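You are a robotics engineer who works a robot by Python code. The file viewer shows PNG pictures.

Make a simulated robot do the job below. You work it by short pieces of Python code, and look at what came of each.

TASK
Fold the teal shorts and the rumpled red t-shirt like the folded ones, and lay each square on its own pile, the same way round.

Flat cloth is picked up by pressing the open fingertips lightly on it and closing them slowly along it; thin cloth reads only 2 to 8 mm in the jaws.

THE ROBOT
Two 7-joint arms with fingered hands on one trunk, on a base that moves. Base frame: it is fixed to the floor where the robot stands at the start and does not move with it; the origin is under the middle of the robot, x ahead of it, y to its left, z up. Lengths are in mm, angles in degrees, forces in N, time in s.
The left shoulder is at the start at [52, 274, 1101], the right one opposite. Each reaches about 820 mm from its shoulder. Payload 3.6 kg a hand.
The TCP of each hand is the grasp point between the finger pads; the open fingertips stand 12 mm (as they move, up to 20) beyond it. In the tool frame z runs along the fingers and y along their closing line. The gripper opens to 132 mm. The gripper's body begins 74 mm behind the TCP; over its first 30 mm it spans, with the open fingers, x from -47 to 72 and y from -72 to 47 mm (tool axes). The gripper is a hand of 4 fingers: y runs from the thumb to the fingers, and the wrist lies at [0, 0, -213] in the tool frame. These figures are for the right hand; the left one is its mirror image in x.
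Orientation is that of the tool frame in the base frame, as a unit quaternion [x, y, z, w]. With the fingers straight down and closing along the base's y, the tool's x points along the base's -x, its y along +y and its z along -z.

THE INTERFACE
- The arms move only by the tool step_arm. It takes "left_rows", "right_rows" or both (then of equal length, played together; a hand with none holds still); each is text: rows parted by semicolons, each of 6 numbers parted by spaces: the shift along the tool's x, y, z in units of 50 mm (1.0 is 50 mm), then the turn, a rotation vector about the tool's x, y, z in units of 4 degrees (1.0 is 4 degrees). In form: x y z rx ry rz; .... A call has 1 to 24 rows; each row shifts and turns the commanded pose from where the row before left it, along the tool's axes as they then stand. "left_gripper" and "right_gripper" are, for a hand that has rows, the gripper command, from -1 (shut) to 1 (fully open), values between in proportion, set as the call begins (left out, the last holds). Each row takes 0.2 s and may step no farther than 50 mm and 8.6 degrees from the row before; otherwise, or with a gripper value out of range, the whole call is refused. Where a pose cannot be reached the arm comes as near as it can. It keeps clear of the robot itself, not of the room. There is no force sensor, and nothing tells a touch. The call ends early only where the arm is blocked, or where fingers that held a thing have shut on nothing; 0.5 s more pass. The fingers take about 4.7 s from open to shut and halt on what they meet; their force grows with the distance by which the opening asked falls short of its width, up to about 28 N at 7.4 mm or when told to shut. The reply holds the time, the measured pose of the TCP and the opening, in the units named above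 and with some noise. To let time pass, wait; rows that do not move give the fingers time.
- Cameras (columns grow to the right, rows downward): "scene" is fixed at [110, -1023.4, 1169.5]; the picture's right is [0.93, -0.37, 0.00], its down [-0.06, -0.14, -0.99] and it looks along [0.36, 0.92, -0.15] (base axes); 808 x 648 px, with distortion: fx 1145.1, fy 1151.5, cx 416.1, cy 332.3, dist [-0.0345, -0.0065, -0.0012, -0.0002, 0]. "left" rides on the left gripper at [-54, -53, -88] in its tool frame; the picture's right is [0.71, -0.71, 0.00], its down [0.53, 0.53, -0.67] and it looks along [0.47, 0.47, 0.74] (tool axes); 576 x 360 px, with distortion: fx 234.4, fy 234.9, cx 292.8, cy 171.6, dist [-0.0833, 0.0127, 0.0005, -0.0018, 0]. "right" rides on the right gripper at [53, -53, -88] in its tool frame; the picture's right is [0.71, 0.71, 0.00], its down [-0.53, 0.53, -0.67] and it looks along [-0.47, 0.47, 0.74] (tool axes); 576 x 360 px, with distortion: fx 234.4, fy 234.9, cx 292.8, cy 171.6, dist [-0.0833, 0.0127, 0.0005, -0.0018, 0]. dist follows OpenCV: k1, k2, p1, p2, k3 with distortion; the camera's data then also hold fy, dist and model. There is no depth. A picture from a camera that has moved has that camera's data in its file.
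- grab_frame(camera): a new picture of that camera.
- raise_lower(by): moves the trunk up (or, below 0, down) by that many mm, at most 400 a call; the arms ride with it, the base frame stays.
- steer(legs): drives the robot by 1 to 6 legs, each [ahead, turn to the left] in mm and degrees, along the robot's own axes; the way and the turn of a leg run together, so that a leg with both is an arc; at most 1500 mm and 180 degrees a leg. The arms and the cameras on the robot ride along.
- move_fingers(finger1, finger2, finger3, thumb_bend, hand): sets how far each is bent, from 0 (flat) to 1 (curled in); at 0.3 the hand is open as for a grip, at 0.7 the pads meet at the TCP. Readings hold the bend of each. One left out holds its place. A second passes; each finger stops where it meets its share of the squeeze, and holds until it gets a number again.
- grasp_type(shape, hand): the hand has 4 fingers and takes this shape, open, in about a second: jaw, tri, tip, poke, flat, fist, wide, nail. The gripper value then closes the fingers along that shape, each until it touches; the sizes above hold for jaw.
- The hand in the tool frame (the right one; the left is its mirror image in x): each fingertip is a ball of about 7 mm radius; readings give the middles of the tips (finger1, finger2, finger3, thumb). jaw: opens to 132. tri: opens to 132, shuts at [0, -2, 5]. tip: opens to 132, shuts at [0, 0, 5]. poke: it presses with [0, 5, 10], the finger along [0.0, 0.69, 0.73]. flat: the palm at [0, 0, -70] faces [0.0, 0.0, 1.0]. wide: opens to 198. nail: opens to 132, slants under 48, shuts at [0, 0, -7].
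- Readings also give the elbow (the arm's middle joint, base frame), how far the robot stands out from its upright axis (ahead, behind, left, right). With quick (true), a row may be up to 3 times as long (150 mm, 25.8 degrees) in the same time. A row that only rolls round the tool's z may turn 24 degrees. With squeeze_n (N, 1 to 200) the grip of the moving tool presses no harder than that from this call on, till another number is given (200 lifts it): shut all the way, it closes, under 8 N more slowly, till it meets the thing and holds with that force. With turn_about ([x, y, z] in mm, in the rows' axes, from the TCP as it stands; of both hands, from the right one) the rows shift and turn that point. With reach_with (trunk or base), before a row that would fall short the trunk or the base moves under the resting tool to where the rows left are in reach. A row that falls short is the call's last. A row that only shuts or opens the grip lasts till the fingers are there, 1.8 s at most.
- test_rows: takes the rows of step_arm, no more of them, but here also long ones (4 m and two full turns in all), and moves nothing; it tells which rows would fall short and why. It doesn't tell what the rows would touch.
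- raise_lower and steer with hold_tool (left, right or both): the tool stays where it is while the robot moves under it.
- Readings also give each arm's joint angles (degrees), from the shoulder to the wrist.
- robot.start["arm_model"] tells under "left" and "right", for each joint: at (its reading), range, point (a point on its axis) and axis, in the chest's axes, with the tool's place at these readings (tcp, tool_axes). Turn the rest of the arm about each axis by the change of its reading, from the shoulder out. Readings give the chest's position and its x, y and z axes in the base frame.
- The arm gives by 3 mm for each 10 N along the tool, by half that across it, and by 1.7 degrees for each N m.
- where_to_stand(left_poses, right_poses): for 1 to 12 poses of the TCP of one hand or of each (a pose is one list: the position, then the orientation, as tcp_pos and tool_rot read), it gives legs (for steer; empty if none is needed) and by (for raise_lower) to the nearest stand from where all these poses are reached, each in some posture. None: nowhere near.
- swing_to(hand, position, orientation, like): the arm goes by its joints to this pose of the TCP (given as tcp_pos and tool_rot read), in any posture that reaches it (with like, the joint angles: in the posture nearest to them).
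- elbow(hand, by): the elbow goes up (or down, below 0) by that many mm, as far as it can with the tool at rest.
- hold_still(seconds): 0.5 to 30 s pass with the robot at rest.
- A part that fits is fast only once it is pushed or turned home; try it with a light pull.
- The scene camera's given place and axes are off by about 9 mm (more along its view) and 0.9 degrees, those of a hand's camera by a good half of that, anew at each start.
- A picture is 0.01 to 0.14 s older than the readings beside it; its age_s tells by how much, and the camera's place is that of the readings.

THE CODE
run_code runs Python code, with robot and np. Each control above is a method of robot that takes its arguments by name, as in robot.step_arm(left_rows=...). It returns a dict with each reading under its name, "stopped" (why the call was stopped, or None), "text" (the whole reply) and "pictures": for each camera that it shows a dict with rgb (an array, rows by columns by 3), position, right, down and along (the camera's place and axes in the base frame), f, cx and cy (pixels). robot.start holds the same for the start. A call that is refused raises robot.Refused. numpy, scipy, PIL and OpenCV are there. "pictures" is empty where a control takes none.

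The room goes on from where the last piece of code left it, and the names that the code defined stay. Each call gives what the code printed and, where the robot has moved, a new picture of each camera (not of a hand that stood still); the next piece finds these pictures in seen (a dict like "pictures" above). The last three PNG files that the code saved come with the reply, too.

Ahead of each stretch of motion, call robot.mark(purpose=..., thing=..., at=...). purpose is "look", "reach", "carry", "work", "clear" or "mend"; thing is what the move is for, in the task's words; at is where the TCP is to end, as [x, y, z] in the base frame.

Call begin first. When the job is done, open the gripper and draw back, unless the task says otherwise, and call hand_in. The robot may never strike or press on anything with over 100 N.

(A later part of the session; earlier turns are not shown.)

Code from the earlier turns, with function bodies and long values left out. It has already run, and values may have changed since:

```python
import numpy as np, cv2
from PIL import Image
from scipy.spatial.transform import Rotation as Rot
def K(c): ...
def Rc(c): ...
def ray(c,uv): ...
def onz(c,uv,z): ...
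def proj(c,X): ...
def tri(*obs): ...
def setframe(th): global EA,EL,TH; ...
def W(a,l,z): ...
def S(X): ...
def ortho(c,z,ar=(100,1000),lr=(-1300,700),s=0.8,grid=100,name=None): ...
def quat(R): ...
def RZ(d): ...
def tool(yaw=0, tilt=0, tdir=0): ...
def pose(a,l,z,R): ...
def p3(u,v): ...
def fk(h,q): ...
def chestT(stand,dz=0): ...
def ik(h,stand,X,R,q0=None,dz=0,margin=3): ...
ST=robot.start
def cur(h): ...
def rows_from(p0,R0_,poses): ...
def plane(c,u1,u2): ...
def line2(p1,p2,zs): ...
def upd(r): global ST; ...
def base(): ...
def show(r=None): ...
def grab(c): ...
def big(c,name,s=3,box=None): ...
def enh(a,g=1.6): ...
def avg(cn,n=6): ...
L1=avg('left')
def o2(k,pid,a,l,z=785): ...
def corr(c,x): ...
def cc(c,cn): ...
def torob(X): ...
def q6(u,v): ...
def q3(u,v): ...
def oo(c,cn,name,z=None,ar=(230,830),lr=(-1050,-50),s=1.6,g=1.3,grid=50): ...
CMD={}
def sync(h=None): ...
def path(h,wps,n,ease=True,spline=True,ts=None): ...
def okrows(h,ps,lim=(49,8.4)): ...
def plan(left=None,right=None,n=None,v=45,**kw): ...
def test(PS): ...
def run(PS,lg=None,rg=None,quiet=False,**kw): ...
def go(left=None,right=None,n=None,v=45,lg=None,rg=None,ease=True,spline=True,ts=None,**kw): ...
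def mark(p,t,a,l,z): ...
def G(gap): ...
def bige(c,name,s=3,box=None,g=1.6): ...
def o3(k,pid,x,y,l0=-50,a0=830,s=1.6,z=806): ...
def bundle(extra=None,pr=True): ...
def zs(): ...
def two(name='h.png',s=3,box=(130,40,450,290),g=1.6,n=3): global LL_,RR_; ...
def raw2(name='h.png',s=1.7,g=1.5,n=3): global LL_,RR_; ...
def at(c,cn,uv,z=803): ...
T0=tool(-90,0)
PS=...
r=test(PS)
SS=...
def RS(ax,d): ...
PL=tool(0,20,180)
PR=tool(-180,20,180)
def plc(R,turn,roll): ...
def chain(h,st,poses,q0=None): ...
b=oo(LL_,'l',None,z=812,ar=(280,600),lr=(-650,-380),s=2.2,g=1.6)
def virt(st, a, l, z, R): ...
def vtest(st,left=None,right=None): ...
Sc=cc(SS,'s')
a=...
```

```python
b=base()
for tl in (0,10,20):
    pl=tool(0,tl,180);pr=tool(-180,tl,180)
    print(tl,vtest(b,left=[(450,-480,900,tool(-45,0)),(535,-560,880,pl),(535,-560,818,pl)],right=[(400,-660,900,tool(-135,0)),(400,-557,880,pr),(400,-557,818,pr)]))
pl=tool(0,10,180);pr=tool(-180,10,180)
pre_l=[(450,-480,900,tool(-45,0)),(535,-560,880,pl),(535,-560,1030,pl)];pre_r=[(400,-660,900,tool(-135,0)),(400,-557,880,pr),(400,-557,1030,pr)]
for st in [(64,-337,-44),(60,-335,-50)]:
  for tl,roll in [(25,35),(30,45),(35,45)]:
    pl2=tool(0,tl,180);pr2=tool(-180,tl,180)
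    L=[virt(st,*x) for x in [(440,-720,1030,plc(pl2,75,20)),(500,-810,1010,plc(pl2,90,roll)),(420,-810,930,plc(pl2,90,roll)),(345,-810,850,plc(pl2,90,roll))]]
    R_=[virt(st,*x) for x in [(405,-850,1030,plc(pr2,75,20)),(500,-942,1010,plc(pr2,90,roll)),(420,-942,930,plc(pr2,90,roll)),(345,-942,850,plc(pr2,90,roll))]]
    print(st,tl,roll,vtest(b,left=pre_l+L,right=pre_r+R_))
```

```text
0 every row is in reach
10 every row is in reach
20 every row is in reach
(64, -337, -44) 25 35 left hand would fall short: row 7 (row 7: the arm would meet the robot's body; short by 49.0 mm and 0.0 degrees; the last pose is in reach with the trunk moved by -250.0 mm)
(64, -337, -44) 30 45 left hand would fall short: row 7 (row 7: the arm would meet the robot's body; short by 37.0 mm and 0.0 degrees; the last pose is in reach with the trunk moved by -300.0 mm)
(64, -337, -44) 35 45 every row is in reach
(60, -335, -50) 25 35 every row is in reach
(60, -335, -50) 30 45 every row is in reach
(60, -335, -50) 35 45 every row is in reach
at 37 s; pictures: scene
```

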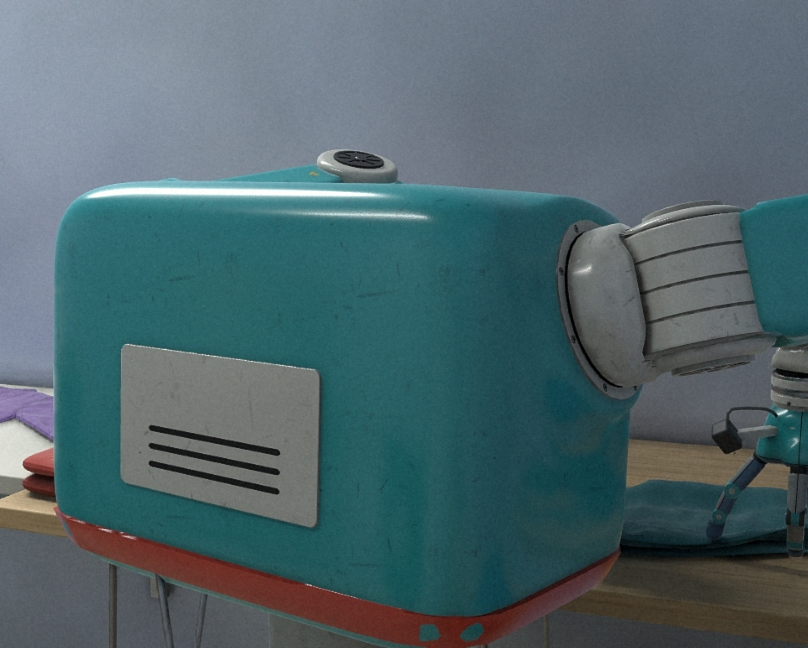

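```python
mark('reach','teal shorts',535,-560,818)
r=go(left=[(350,-443,870,tool(-88,0)),(500,-470,960,tool(-40,10,180))],right=[(385,-714,870,T0),(365,-690,975,tool(-115,3,180))],n=10,lg=G(56),rg=G(56),ts=[.25,1])
raw2()
a=oo(RR_,'r',None,z=812,ar=(260,620),lr=(-1050,-600),s=2.2,g=1.5);b=oo(LL_,'l',None,z=812,ar=(260,620),lr=(-650,-380),s=2.2,g=1.5)
Image.fromarray(np.hstack([b,a])).save('o.png')
```

```text
t 39.3 stopped None base [  94.1 -381.   -13.2] chest [354.8, -184.1, 1073.4]
left [ 499.7 -469.6  961.8] z [-0.18, -0.0, -0.98] y [0.63, 0.77, -0.11] gap 55.0 bend [0.08, 0.53, 0.06, 0.53] q [107.8, 30.7, -82.0, 85.4, -62.1, 85.7, -41.7] elb [ 502.6 -181.8 1187.1]
right [ 364.2 -690.   977.5] z [-0.05, -0.0, -1.0] y [0.91, -0.42, -0.05] gap 55.2 bend [0.06, 0.53, 0.05, 0.53] q [104.8, 76.8, -80.7, 129.6, 114.3, -85.9, 84.7] elb [ 208.6 -925.8 1209. ]
left cmd [ 500. -470.  960.] tips [[-93.7, -0.2, -7.1], [-0.1, 33.5, 5.0], [95.7, -0.2, -9.2], [-0.3, -35.1, 4.6]]
right cmd [ 365. -690.  975.] tips [[95.9, 0.2, -9.1], [0.7, 36.1, 5.3], [-95.9, -0.1, -10.0], [0.5, -35.7, 4.2]]
at 39 s; pictures: scene, right, left, h.png, o.png
```

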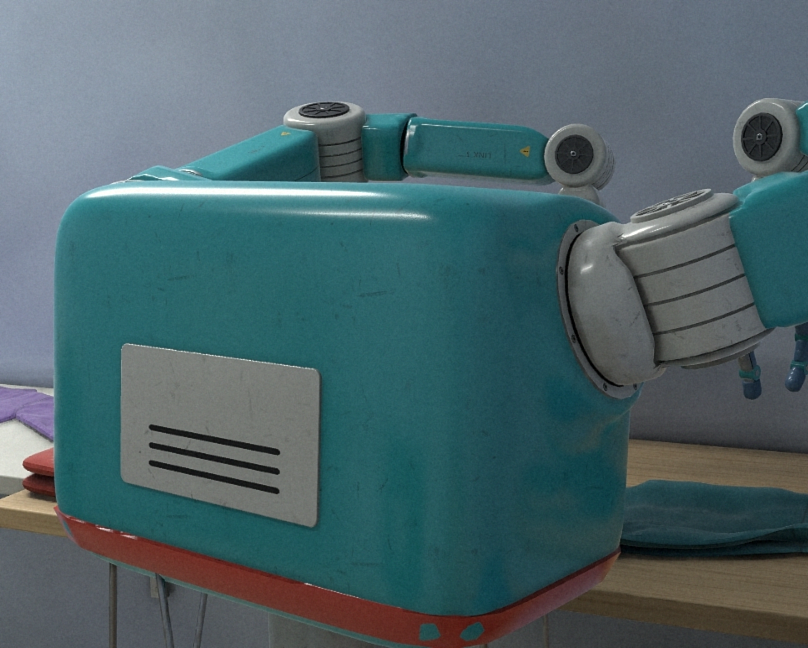

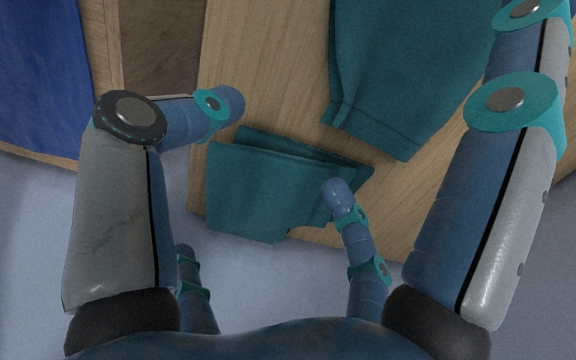

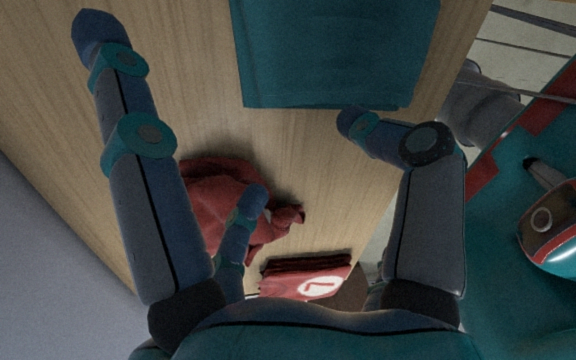

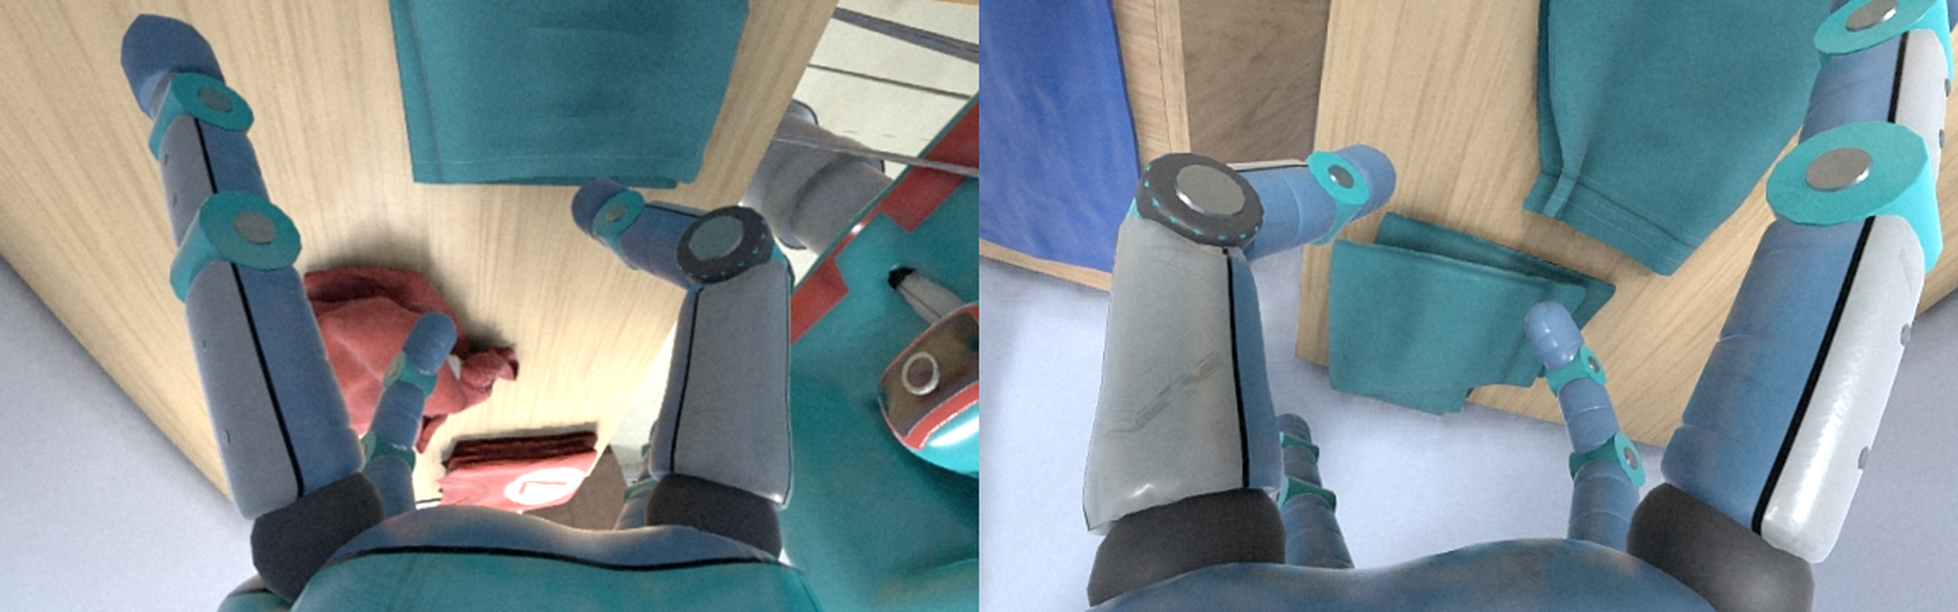

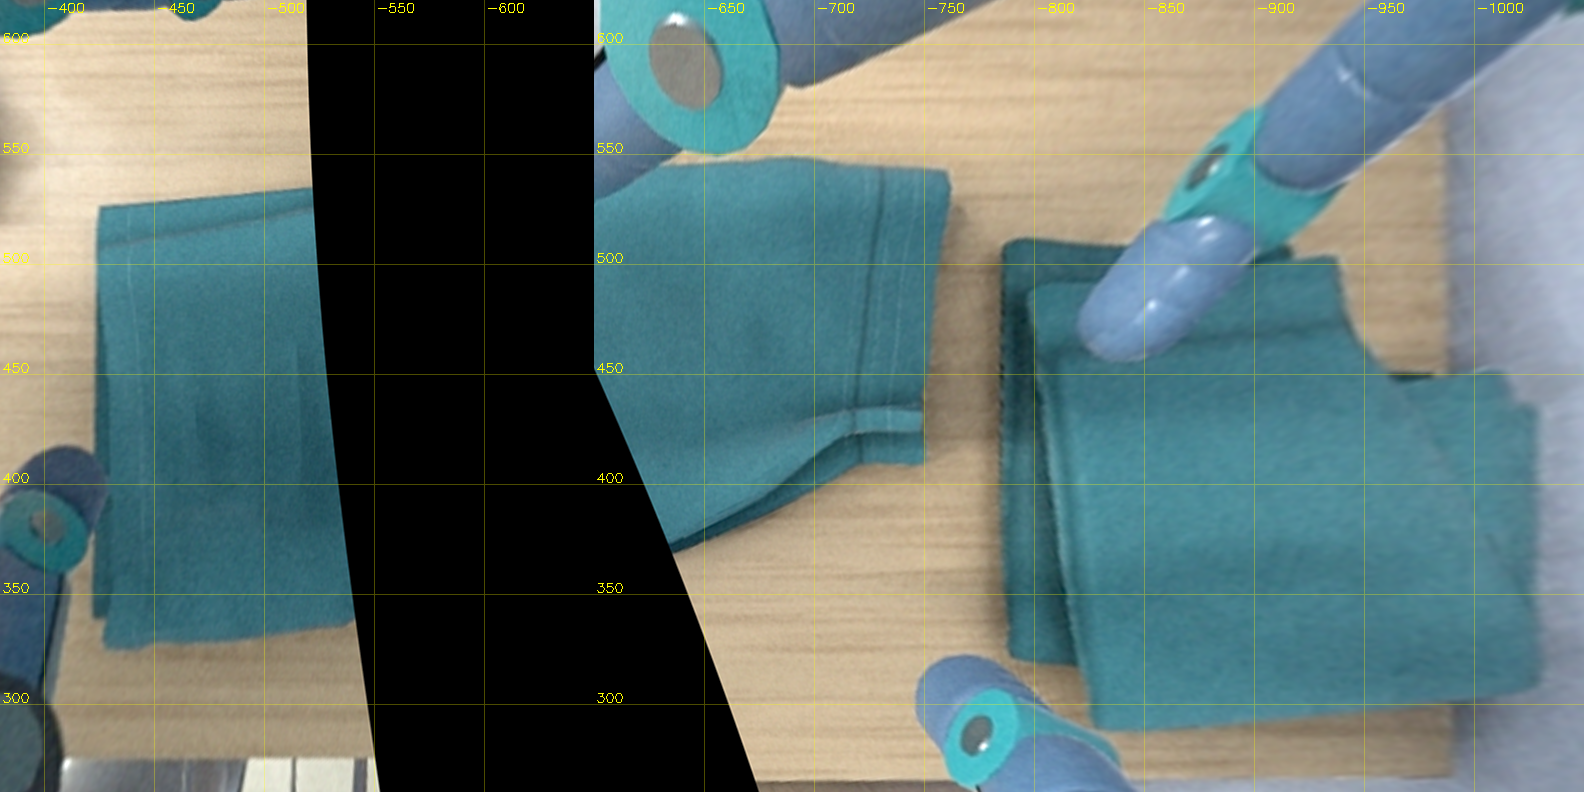

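```python
RP0=RR_
mark('mend','pile of folded shorts',375,-850,832)
upd(robot.elbow(hand='right',by=55));show()
for w in [(375,-850,880),(375,-850,832),(399,-842,832)]:
    q,e=ik('right',base(),W(*w),T0,ST['right_joint angles']);Rc_,tc=chestT(base());print(q.round(),S(Rc_@fk('right',q)[2][3]+tc))
r=go(right=[(372,-800,900,tool(-95,0))],n=5)
```

```text
t 40.5 stopped None base [  94.1 -381.   -13.2] chest [355.0, -183.8, 1072.7]
left [ 499.6 -469.6  961.9] z [-0.18, -0.0, -0.98] y [0.63, 0.77, -0.11] gap 55.0 bend [0.08, 0.53, 0.06, 0.53] q [107.9, 30.8, -82.0, 85.4, -62.1, 85.8, -41.7] elb [ 502.6 -182.1 1186.1]
right [ 363.7 -690.3  977.3] z [-0.05, -0.0, -1.0] y [0.91, -0.42, -0.05] gap 55.2 bend [0.06, 0.53, 0.05, 0.53] q [126.6, 76.0, -107.2, 129.6, 119.0, -74.3, 78.9] elb [ 191.8 -902.  1266.1]
[ 111.   93. -118.  121.  101.  -66.   29.] [ 128.  -953.3 1202.9]
[ 106.   89. -121.  120.   96.  -59.   31.] [ 148.2 -953.5 1192. ]
[ 105.   84. -120.  117.   98.  -58.   32.] [ 172.9 -947.1 1191.9]
t 42.1 stopped None base [  94.1 -381.   -13.2] chest [354.9, -183.9, 1072.8]
left [ 499.7 -469.5  962.1] z [-0.17, -0.0, -0.98] y [0.63, 0.77, -0.11] gap 55.0 bend [0.08, 0.53, 0.06, 0.53] q [107.9, 30.8, -82.0, 85.4, -62.1, 85.8, -41.7] elb [ 502.6 -182.  1187. ]
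right [ 370.3 -800.5  902.4] z [0.0, -0.0, -1.0] y [1.0, -0.09, 0.0] gap 55.2 bend [0.06, 0.53, 0.05, 0.53] q [112.3, 89.8, -111.8, 127.1, 102.6, -70.0, 44.0] elb [ 139.6 -948.6 1209.9]
right cmd [ 372. -800.  900.] tips [[95.9, 0.2, -9.1], [0.7, 36.1, 5.3], [-95.9, -0.1, -10.0], [0.5, -35.7, 4.2]]
at 42 s; pictures: scene, right
```

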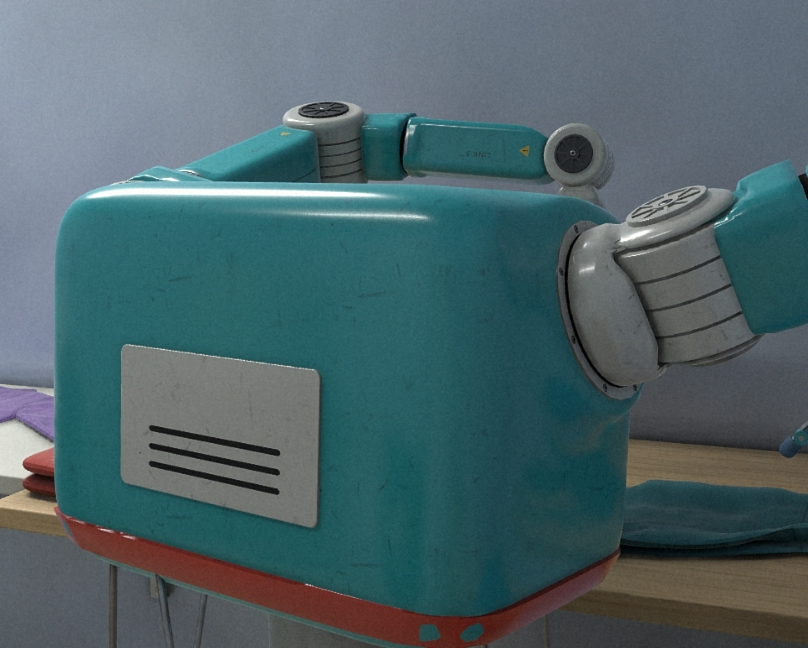

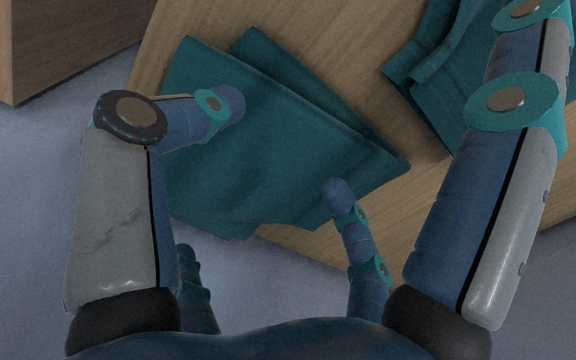

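```python
RP1=avg('right',4)
bige(RP0,'r0.png',6,box=(170,100,410,270));bige(RP1,'r1.png',5,box=(130,10,440,260))
```

```text
at 42 s; pictures: r0.png, r1.png
```

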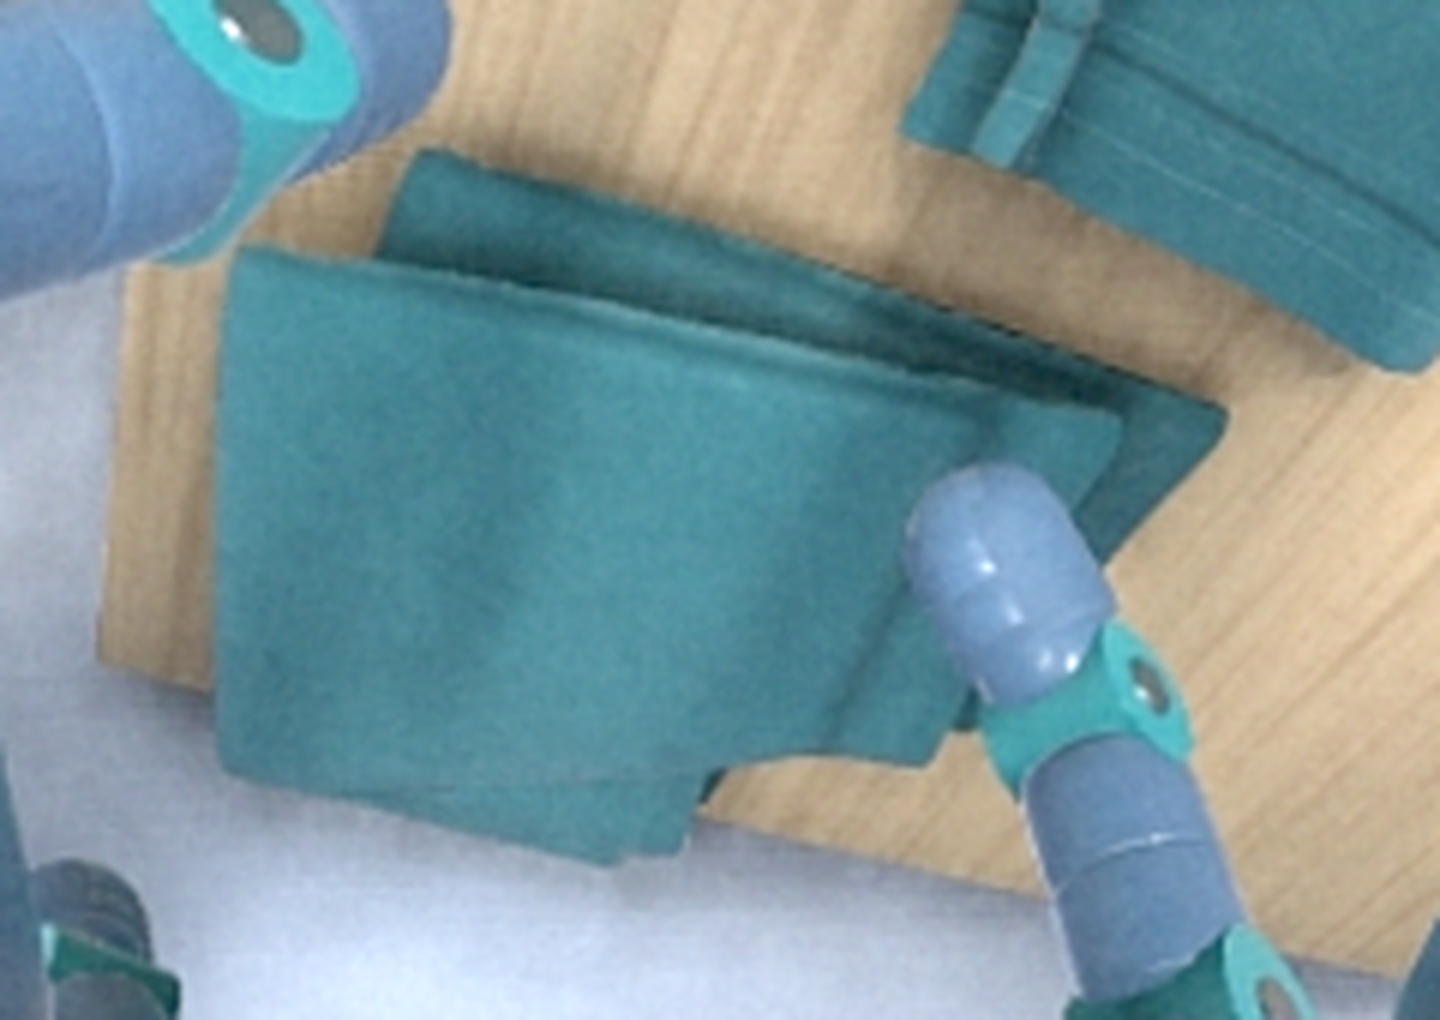

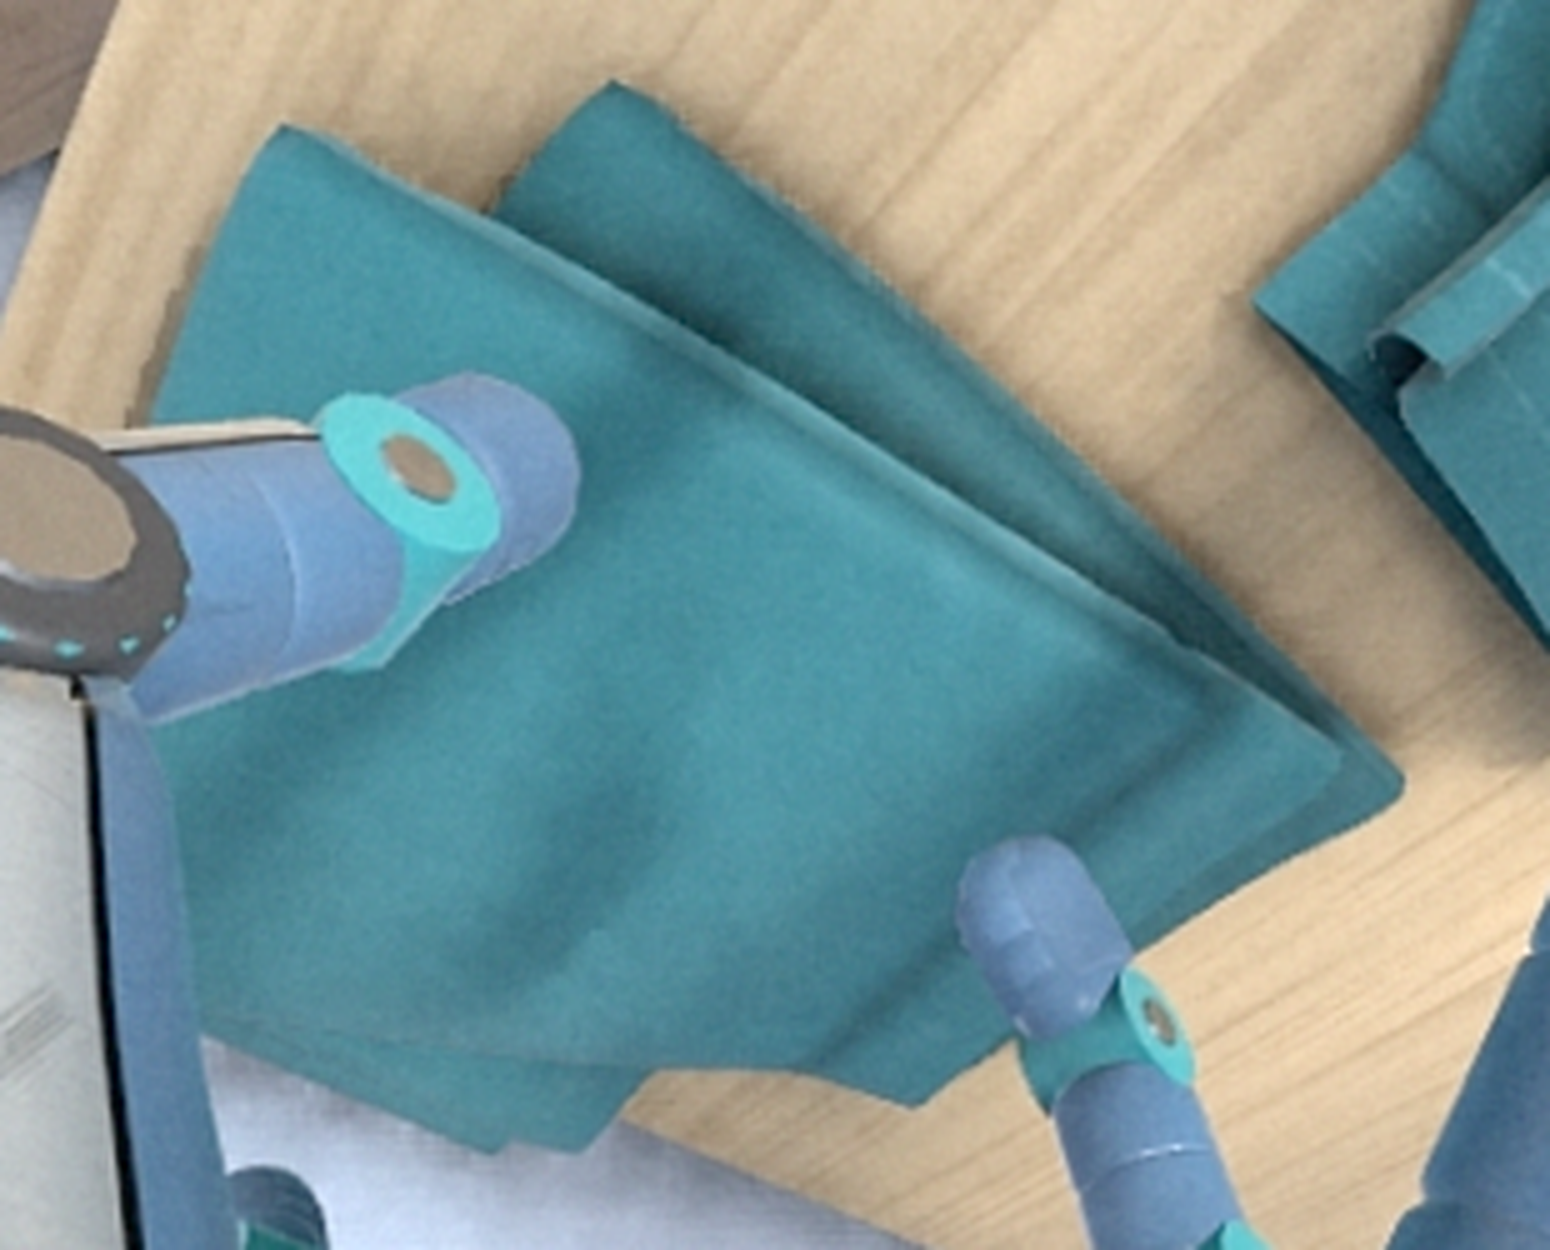

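```python
def bx(x,y,s,box): return (box[0]+(x+.5)/s-.5,box[1]+(y+.5)/s-.5)
for nm,a,b in [('top near-left',(240,248),(282,125)),('low near-left',(425,152),(613,80)),('top waist spine',(1120,418),(1341,757)),('low waist spine',(1228,412),(1406,785)),('top waist outer',(925,767),(916,1107)),('hem in',(683,854),(582,1151)),('hem out',(615,866),(495,1154)),('my waist low',(903,131),(1254,300)),('my waist top',(975,155),(1375,345))]:
    X,e=tri((cc(RP0,'r'),bx(*a,6,(170,100))),(cc(RP1,'r'),bx(*b,5,(130,10))));print(nm,S(X),e)
print('wall',at(RP0,'r',bx(100,660,6,(170,100)),801),at(RP0,'r',bx(900,868,6,(170,100)),801),at(RP1,'r',bx(700,1160,5,(130,10)),801))
print('near-right top',at(RP0,'r',bx(222,768,6,(170,100)),825))
print('before: top near-left',at(L1,'l',bx(800,245,4,(20,0)),822),'low',at(L1,'l',bx(818,268,4,(20,0)),808))
```

```text
top near-left [ 294.5 -814.   829.4] [1.2, 1.2]
low near-left [ 323.4 -788.4  814.2] [0.6, 0.6]
top waist spine [ 480.9 -789.9  824.6] [1.2, 1.2]
low waist spine [ 511.8 -788.9  809.8] [1.4, 1.4]
top waist outer [ 491.3 -912.4  831.2] [0.2, 0.2]
hem in [ 446.9 -986.9  826.2] [0.9, 0.9]
hem out [ 429.3 -998.8  828.5] [0.7, 0.7]
my waist low [ 412.5 -752.3  806.7] [0.8, 0.8]
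my waist top [ 423.2 -744.4  821.8] [0.7, 0.7]
wall [  264.6 -1004.7   801. ] [  527.9 -1005.    801. ] [  494.2 -1004.4   801. ]
near-right top [  309.6 -1006.5   825. ]
before: top near-left [ 326.5 -790.3  822. ] low [ 335.4 -780.7  808. ]
at 42 s; pictures: none, as the robot has not moved
```

```python
Ta=tool(-86,8,-90);Tb=tool(-92,8,-90)
go(right=[(362,-842,850,Ta),(362,-842,830,Ta)],n=5,quiet=True);zs();print(S(ST['right_elbow']))
go(right=[(389,-833,830,Tb)],n=6,quiet=True);zs()
c=avg('right',3);bige(c,'r1.png',3)
oo(c,'r','o.png',z=824,ar=(260,620),lr=(-1050,-700),s=2.5,g=1.5)
```

```text
left cmd [ 500. -470.  960.] meas [ 499.  -468.5  962.2] tipz [-7.1  5.  -9.2  4.6] tipy [ 33.5 -35.1] ballbottom [949.7 946.5 977.  954.6] gap 55.0
right cmd [ 362. -842.  830.] meas [ 362.1 -841.8  840.3] tipz [ -9.1   4.5 -10.    4.2] tipy [ 34.4 -35.7] ballbottom [828.7 828.6 856.8 829.3] gap 57.8
[ 151.  -951.9 1193.8]
left cmd [ 500. -470.  960.] meas [ 497.9 -468.6  962.8] tipz [-7.1  5.  -9.2  4.6] tipy [ 33.5 -35.1] ballbottom [950.3 947.1 977.6 955.2] gap 55.0
right cmd [ 389. -833.  830.] meas [ 384.7 -832.4  841.1] tipz [ -9.1   5.3 -10.    5.7] tipy [ 34.3 -33.9] ballbottom [829.8 828.6 857.4 828.5] gap 53.8
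at 45 s; pictures: scene, right, r1.png, o.png
```

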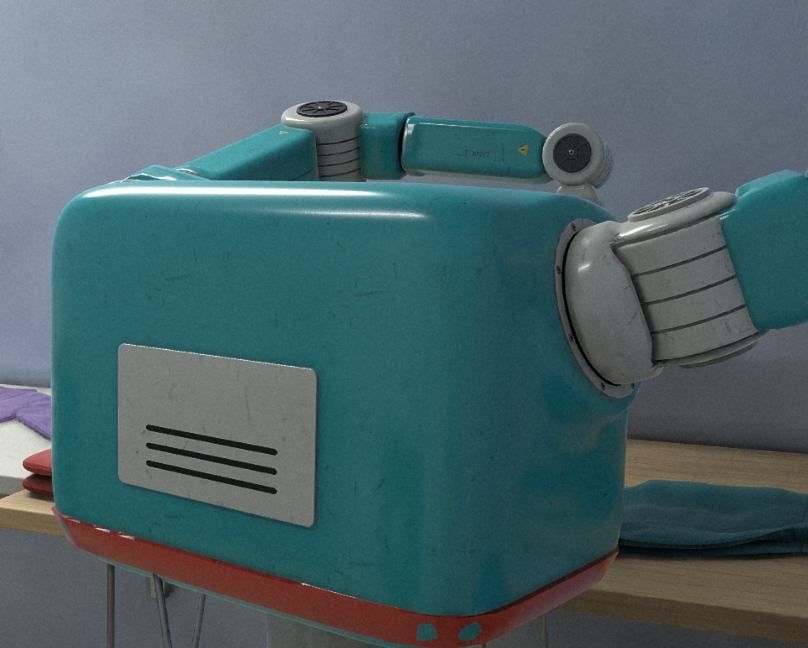

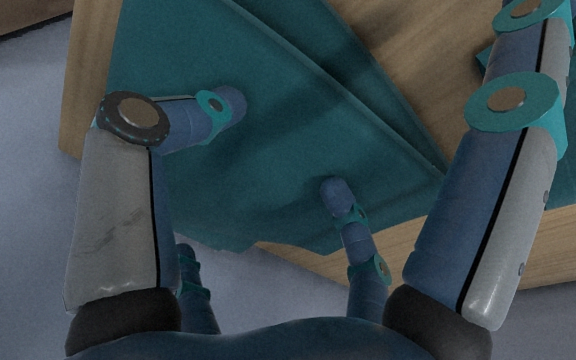

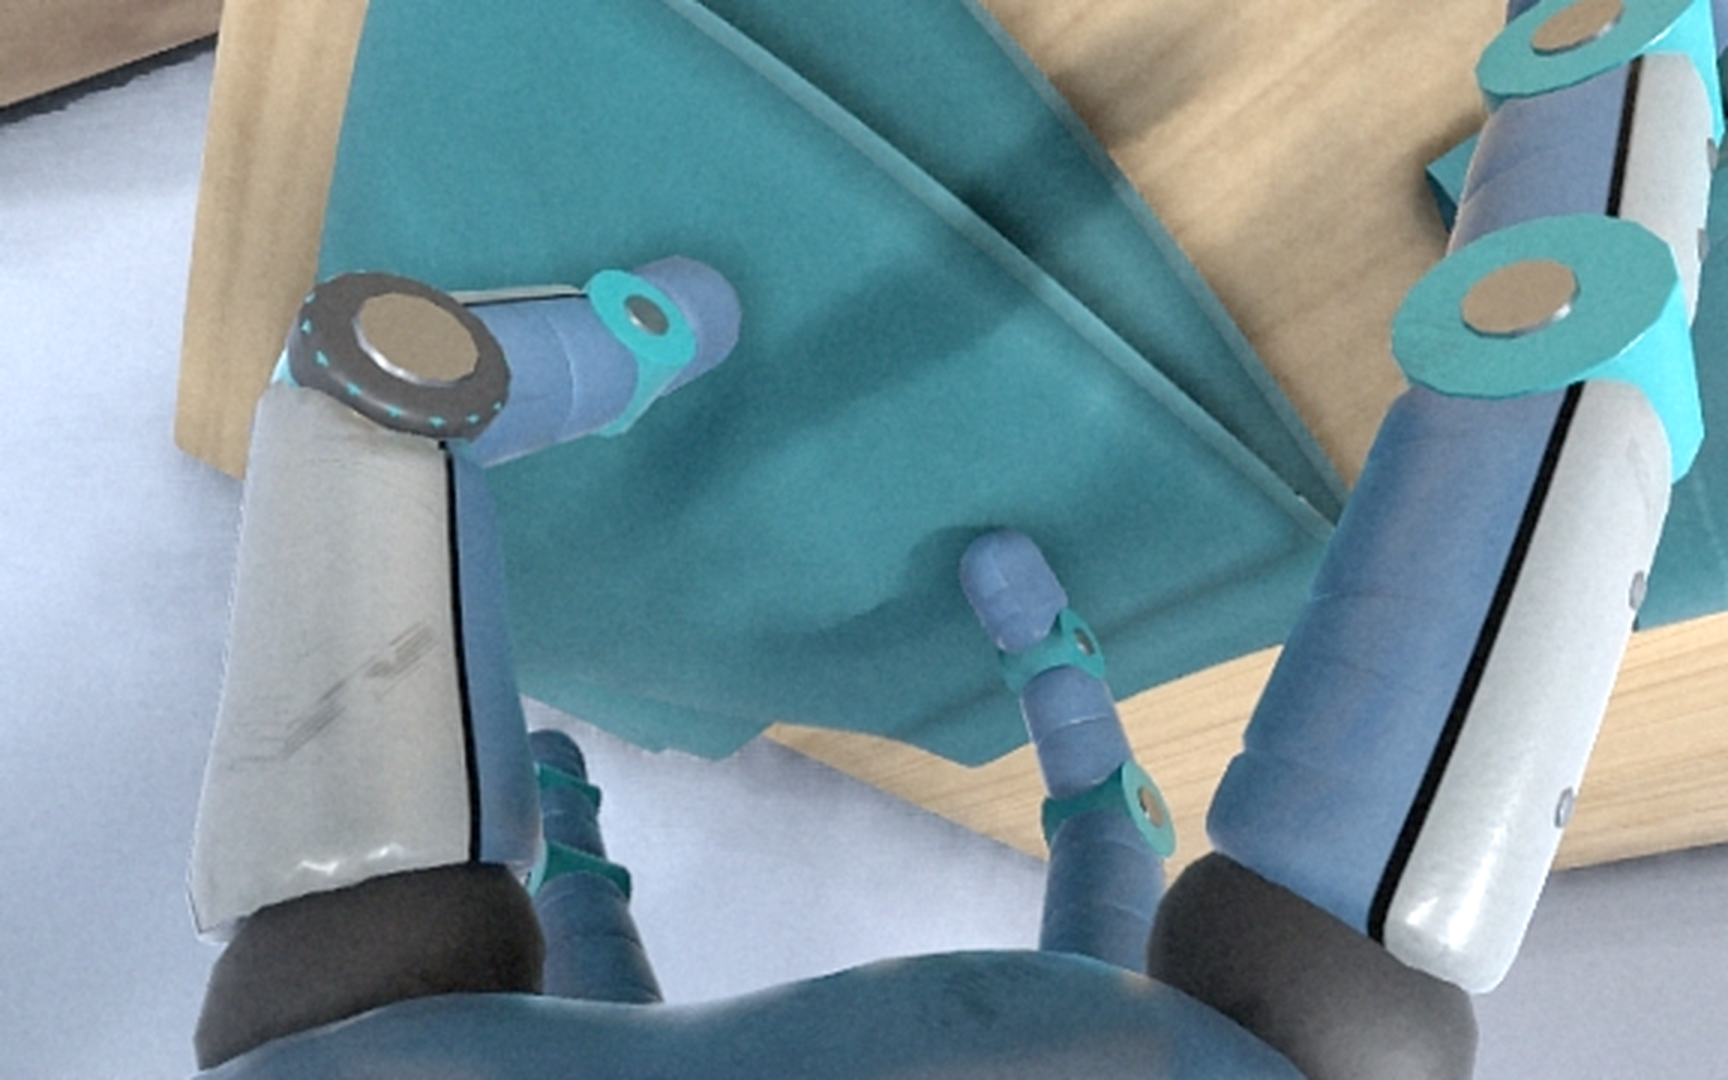

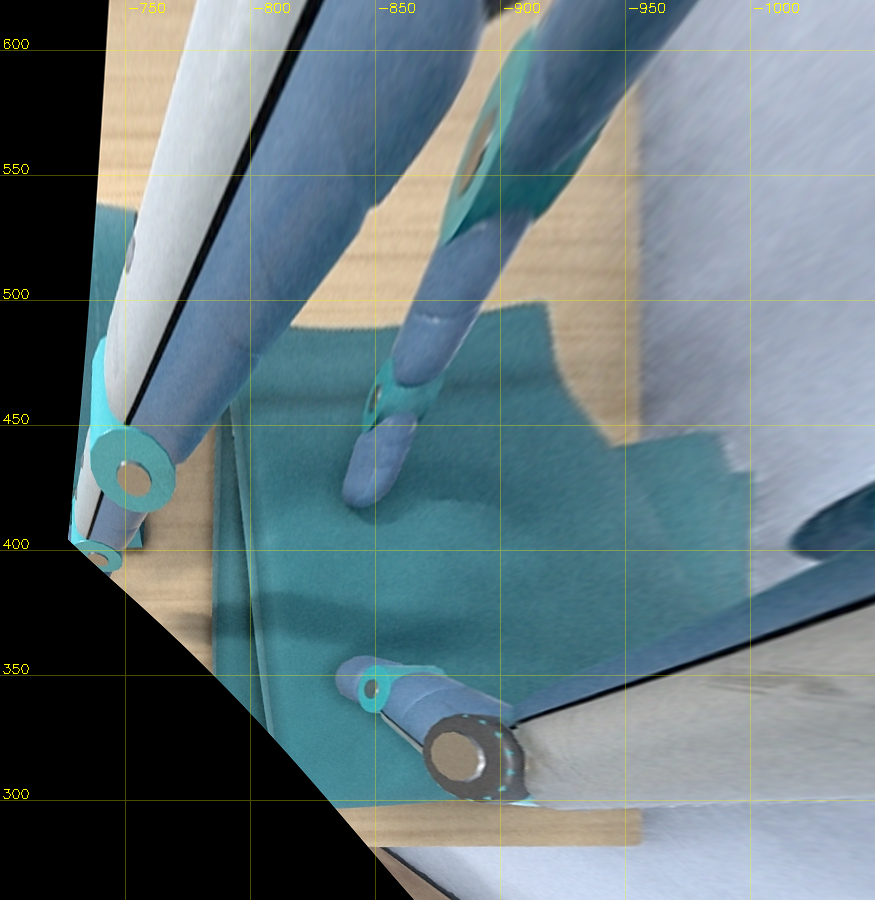

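```python
Tp=RS('l',-20)@tool(-90,6,-90)
PS=plan(right=[(380,-833,856,Tb),(312,-838,858,Tp),(304,-838,836,Tp),(342,-834,836,Tp)],n=14,ts=[.12,.45,.6,1]);r=test(PS)
q=ST['right_joint angles']
for P_,R_ in PS['right'][::3]:
    q,e=ik('right',base(),P_,R_,q);Rc_,tc=chestT(base());print(q.round(),S(Rc_@fk('right',q)[2][3]+tc))
```

```text
14 every row is in reach
right fingertips at the last pose, as now bent (base frame): [[773.0, -251.0, 837.0], [867.0, -293.0, 845.0], [908.0, -386.0, 857.0], [824.0, -339.0, 821.0]]
[ 105.   84. -116.  124.   89.  -66.   46.] [ 177.4 -945.5 1192.8]
[ 106.   95. -116.  134.   81.  -64.   48.] [ 118.4 -958.3 1192. ]
[ 127.  113. -144.  141.   71.  -55.   39.] [  18.1 -958.7 1167.5]
[ 122.  110. -144.  141.   66.  -51.   44.] [  34.  -960.  1175.5]
[ 122.  102. -144.  141.   61.  -49.   55.] [  70.7 -959.3 1192.6]
at 45 s; pictures: scene
```

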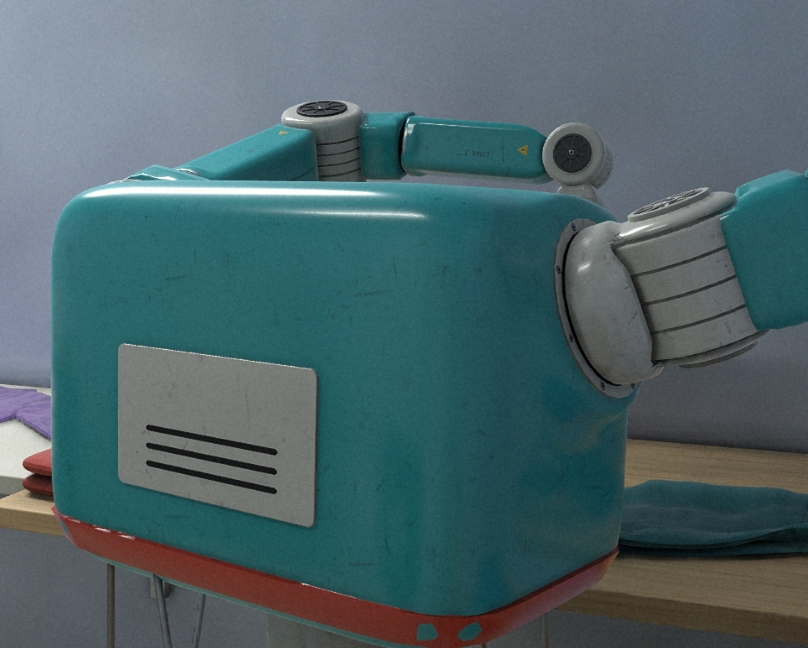

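```python
Tp=RS('l',-13)@tool(-90,5,-90)
mark('mend','pile of folded shorts',345,-836,834)
go(right=[(380,-833,853,Tb),(318,-840,856,Tp),(308,-840,834,Tp)],n=8,ts=[.2,.7,1],quiet=True);zs();print(S(ST['right_elbow']))
go(right=[(345,-835,834,Tp)],n=6,quiet=True);zs();print(S(ST['right_elbow']))
c=avg('right',3);bige(c,'r1.png',3)
oo(c,'r','o.png',z=826,ar=(260,620),lr=(-1050,-700),s=2.5,g=1.5)
```

```text
left cmd [ 500. -470.  960.] meas [ 499.4 -469.5  962.1] tipz [-7.1  5.  -9.2  4.6] tipy [ 33.5 -35.1] ballbottom [949.6 946.4 976.9 954.5] gap 55.0
right cmd [ 308. -840.  834.] meas [ 306.5 -839.5  836.5] tipz [ -9.1   5.9 -10.    4.6] tipy [ 34.7 -34. ] ballbottom [830.3 831.6 847.3 817.5] gap 55.2
[  43.6 -962.6 1177. ]
left cmd [ 500. -470.  960.] meas [ 499.5 -469.5  962.1] tipz [-7.1  5.  -9.2  4.6] tipy [ 33.5 -35.1] ballbottom [949.6 946.4 976.9 954.5] gap 55.0
right cmd [ 345. -835.  834.] meas [ 343.6 -835.3  836.6] tipz [ -9.1   5.9 -10.    4.9] tipy [ 34.7 -36.4] ballbottom [830.3 831.6 847.4 816.8] gap 55.9
[  90.5 -961.7 1189. ]
at 49 s; pictures: scene, right, r1.png, o.png
```

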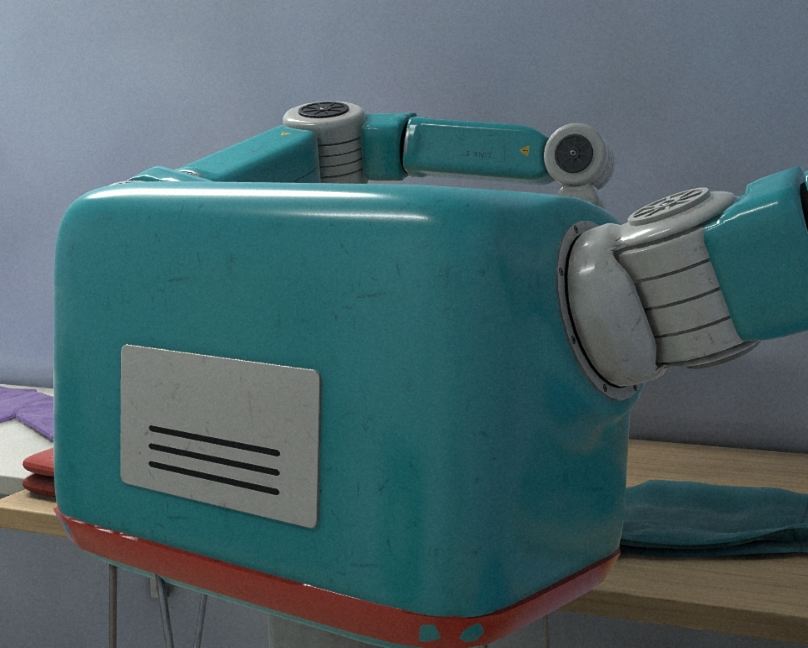

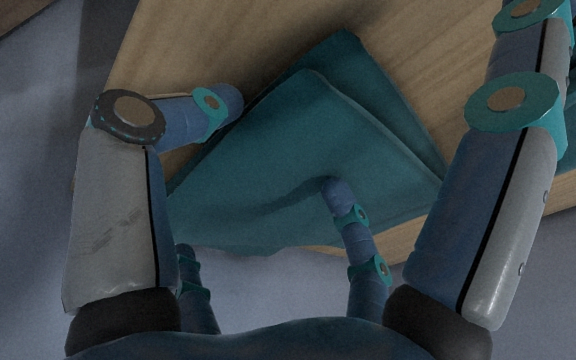

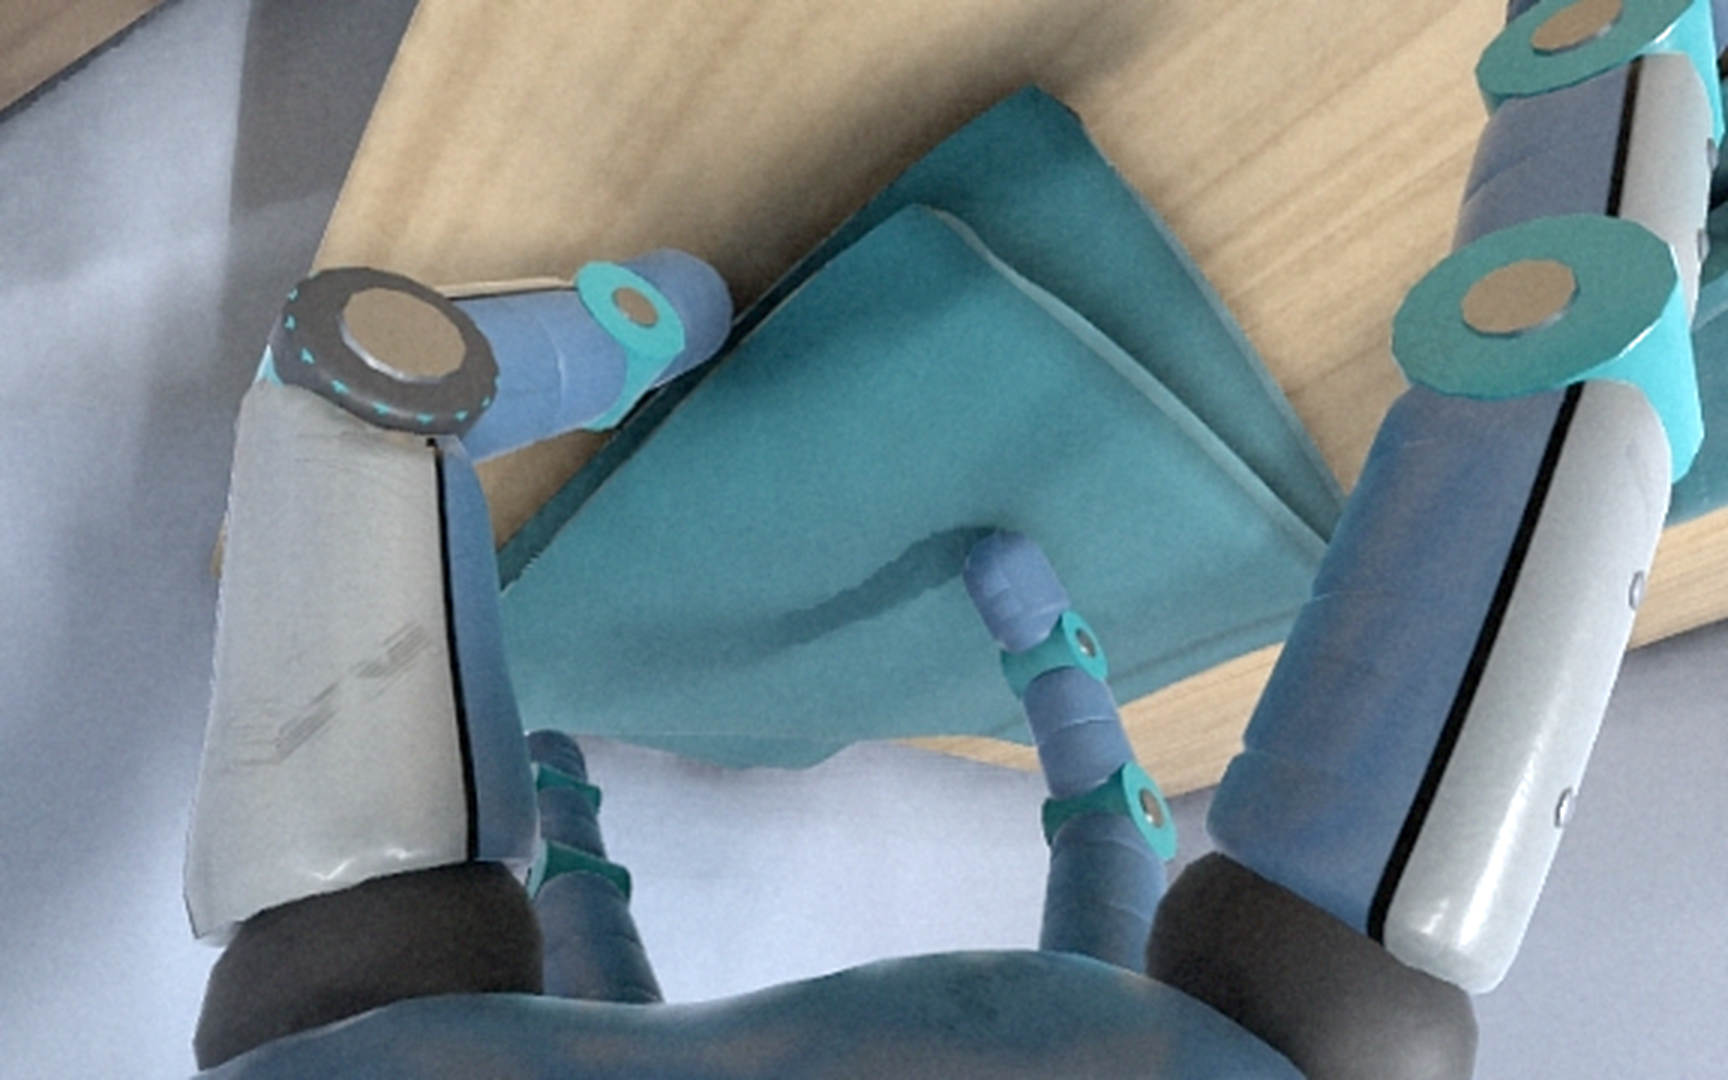

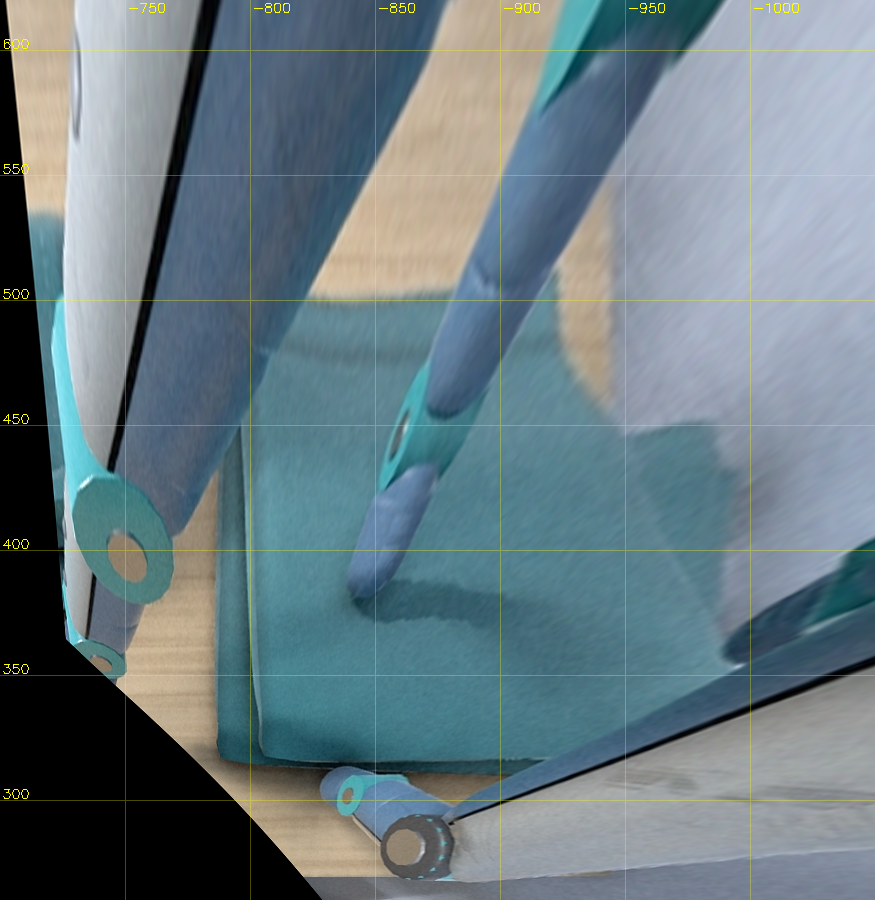

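```python
mark('reach','teal shorts',393,-556,818)
PL=tool(0,20,180);PR=tool(-180,20,180)
upd(robot.move_fingers(finger1=1.0,finger3=0.47,hand='left'))
go(right=[(335,-830,860,Tp),(350,-700,905,tool(-130,5,180))],left=[(535,-520,925,tool(-15,17,180))],n=8,quiet=True,ts=None)
upd(robot.move_fingers(finger1=1.0,finger3=0.47,hand='right'))
PS=plan(left=[(533,-558,865,PL)],right=[(385,-590,885,tool(-172,17,180)),(393,-556,865,PR)],n=8);r=test(PS)
if 'every row' in r['text']:
    run(PS);raw2()
    a=oo(RR_,'r',None,z=812,ar=(300,620),lr=(-700,-400),s=2.5,g=1.5);b=oo(LL_,'l',None,z=812,ar=(300,620),lr=(-700,-400),s=2.5,g=1.5)
    Image.fromarray(np.hstack([b,a])).save('o.png')
```

```text
8 every row is in reach
left fingertips at the last pose, as now bent (base frame): [[769.0, 10.0, 909.0], [745.0, 34.0, 862.0], [741.0, -20.0, 877.0], [796.0, -13.0, 862.0]]
right fingertips at the last pose, as now bent (base frame): [[696.0, -67.0, 843.0], [699.0, -116.0, 861.0], [634.0, -134.0, 880.0], [648.0, -68.0, 862.0]]
t 55.9 stopped None base [  94.1 -381.   -13.2] chest [354.7, -183.6, 1073.1]
left [ 532.6 -558.   866.6] z [-0.34, -0.0, -0.94] y [-0.0, 1.0, -0.0] gap 43.5 bend [1.0, 0.53, 0.47, 0.53] q [101.1, 3.2, -88.3, 38.2, -56.7, 90.0, -24.6] elb [ 464.6 -305.8 1100.8]
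right [ 392.6 -555.4  867.7] z [-0.34, -0.0, -0.94] y [0.0, -1.0, 0.0] gap 41.9 bend [0.99, 0.53, 0.47, 0.53] q [117.2, 37.5, -112.1, 108.5, 131.3, -63.8, 146.6] elb [ 346.3 -765.6 1229.2]
left cmd [ 533. -558.  865.] tips [[17.3, 1.0, -39.0], [-0.1, 33.5, 5.0], [44.8, -0.3, 5.3], [-0.3, -35.1, 4.6]]
right cmd [ 393. -556.  865.] tips [[-17.1, 0.4, -36.4], [0.1, 35.3, 5.9], [-44.7, 0.0, 4.7], [0.2, -33.6, 4.6]]
at 56 s; pictures: scene, right, left, h.png, o.png
```

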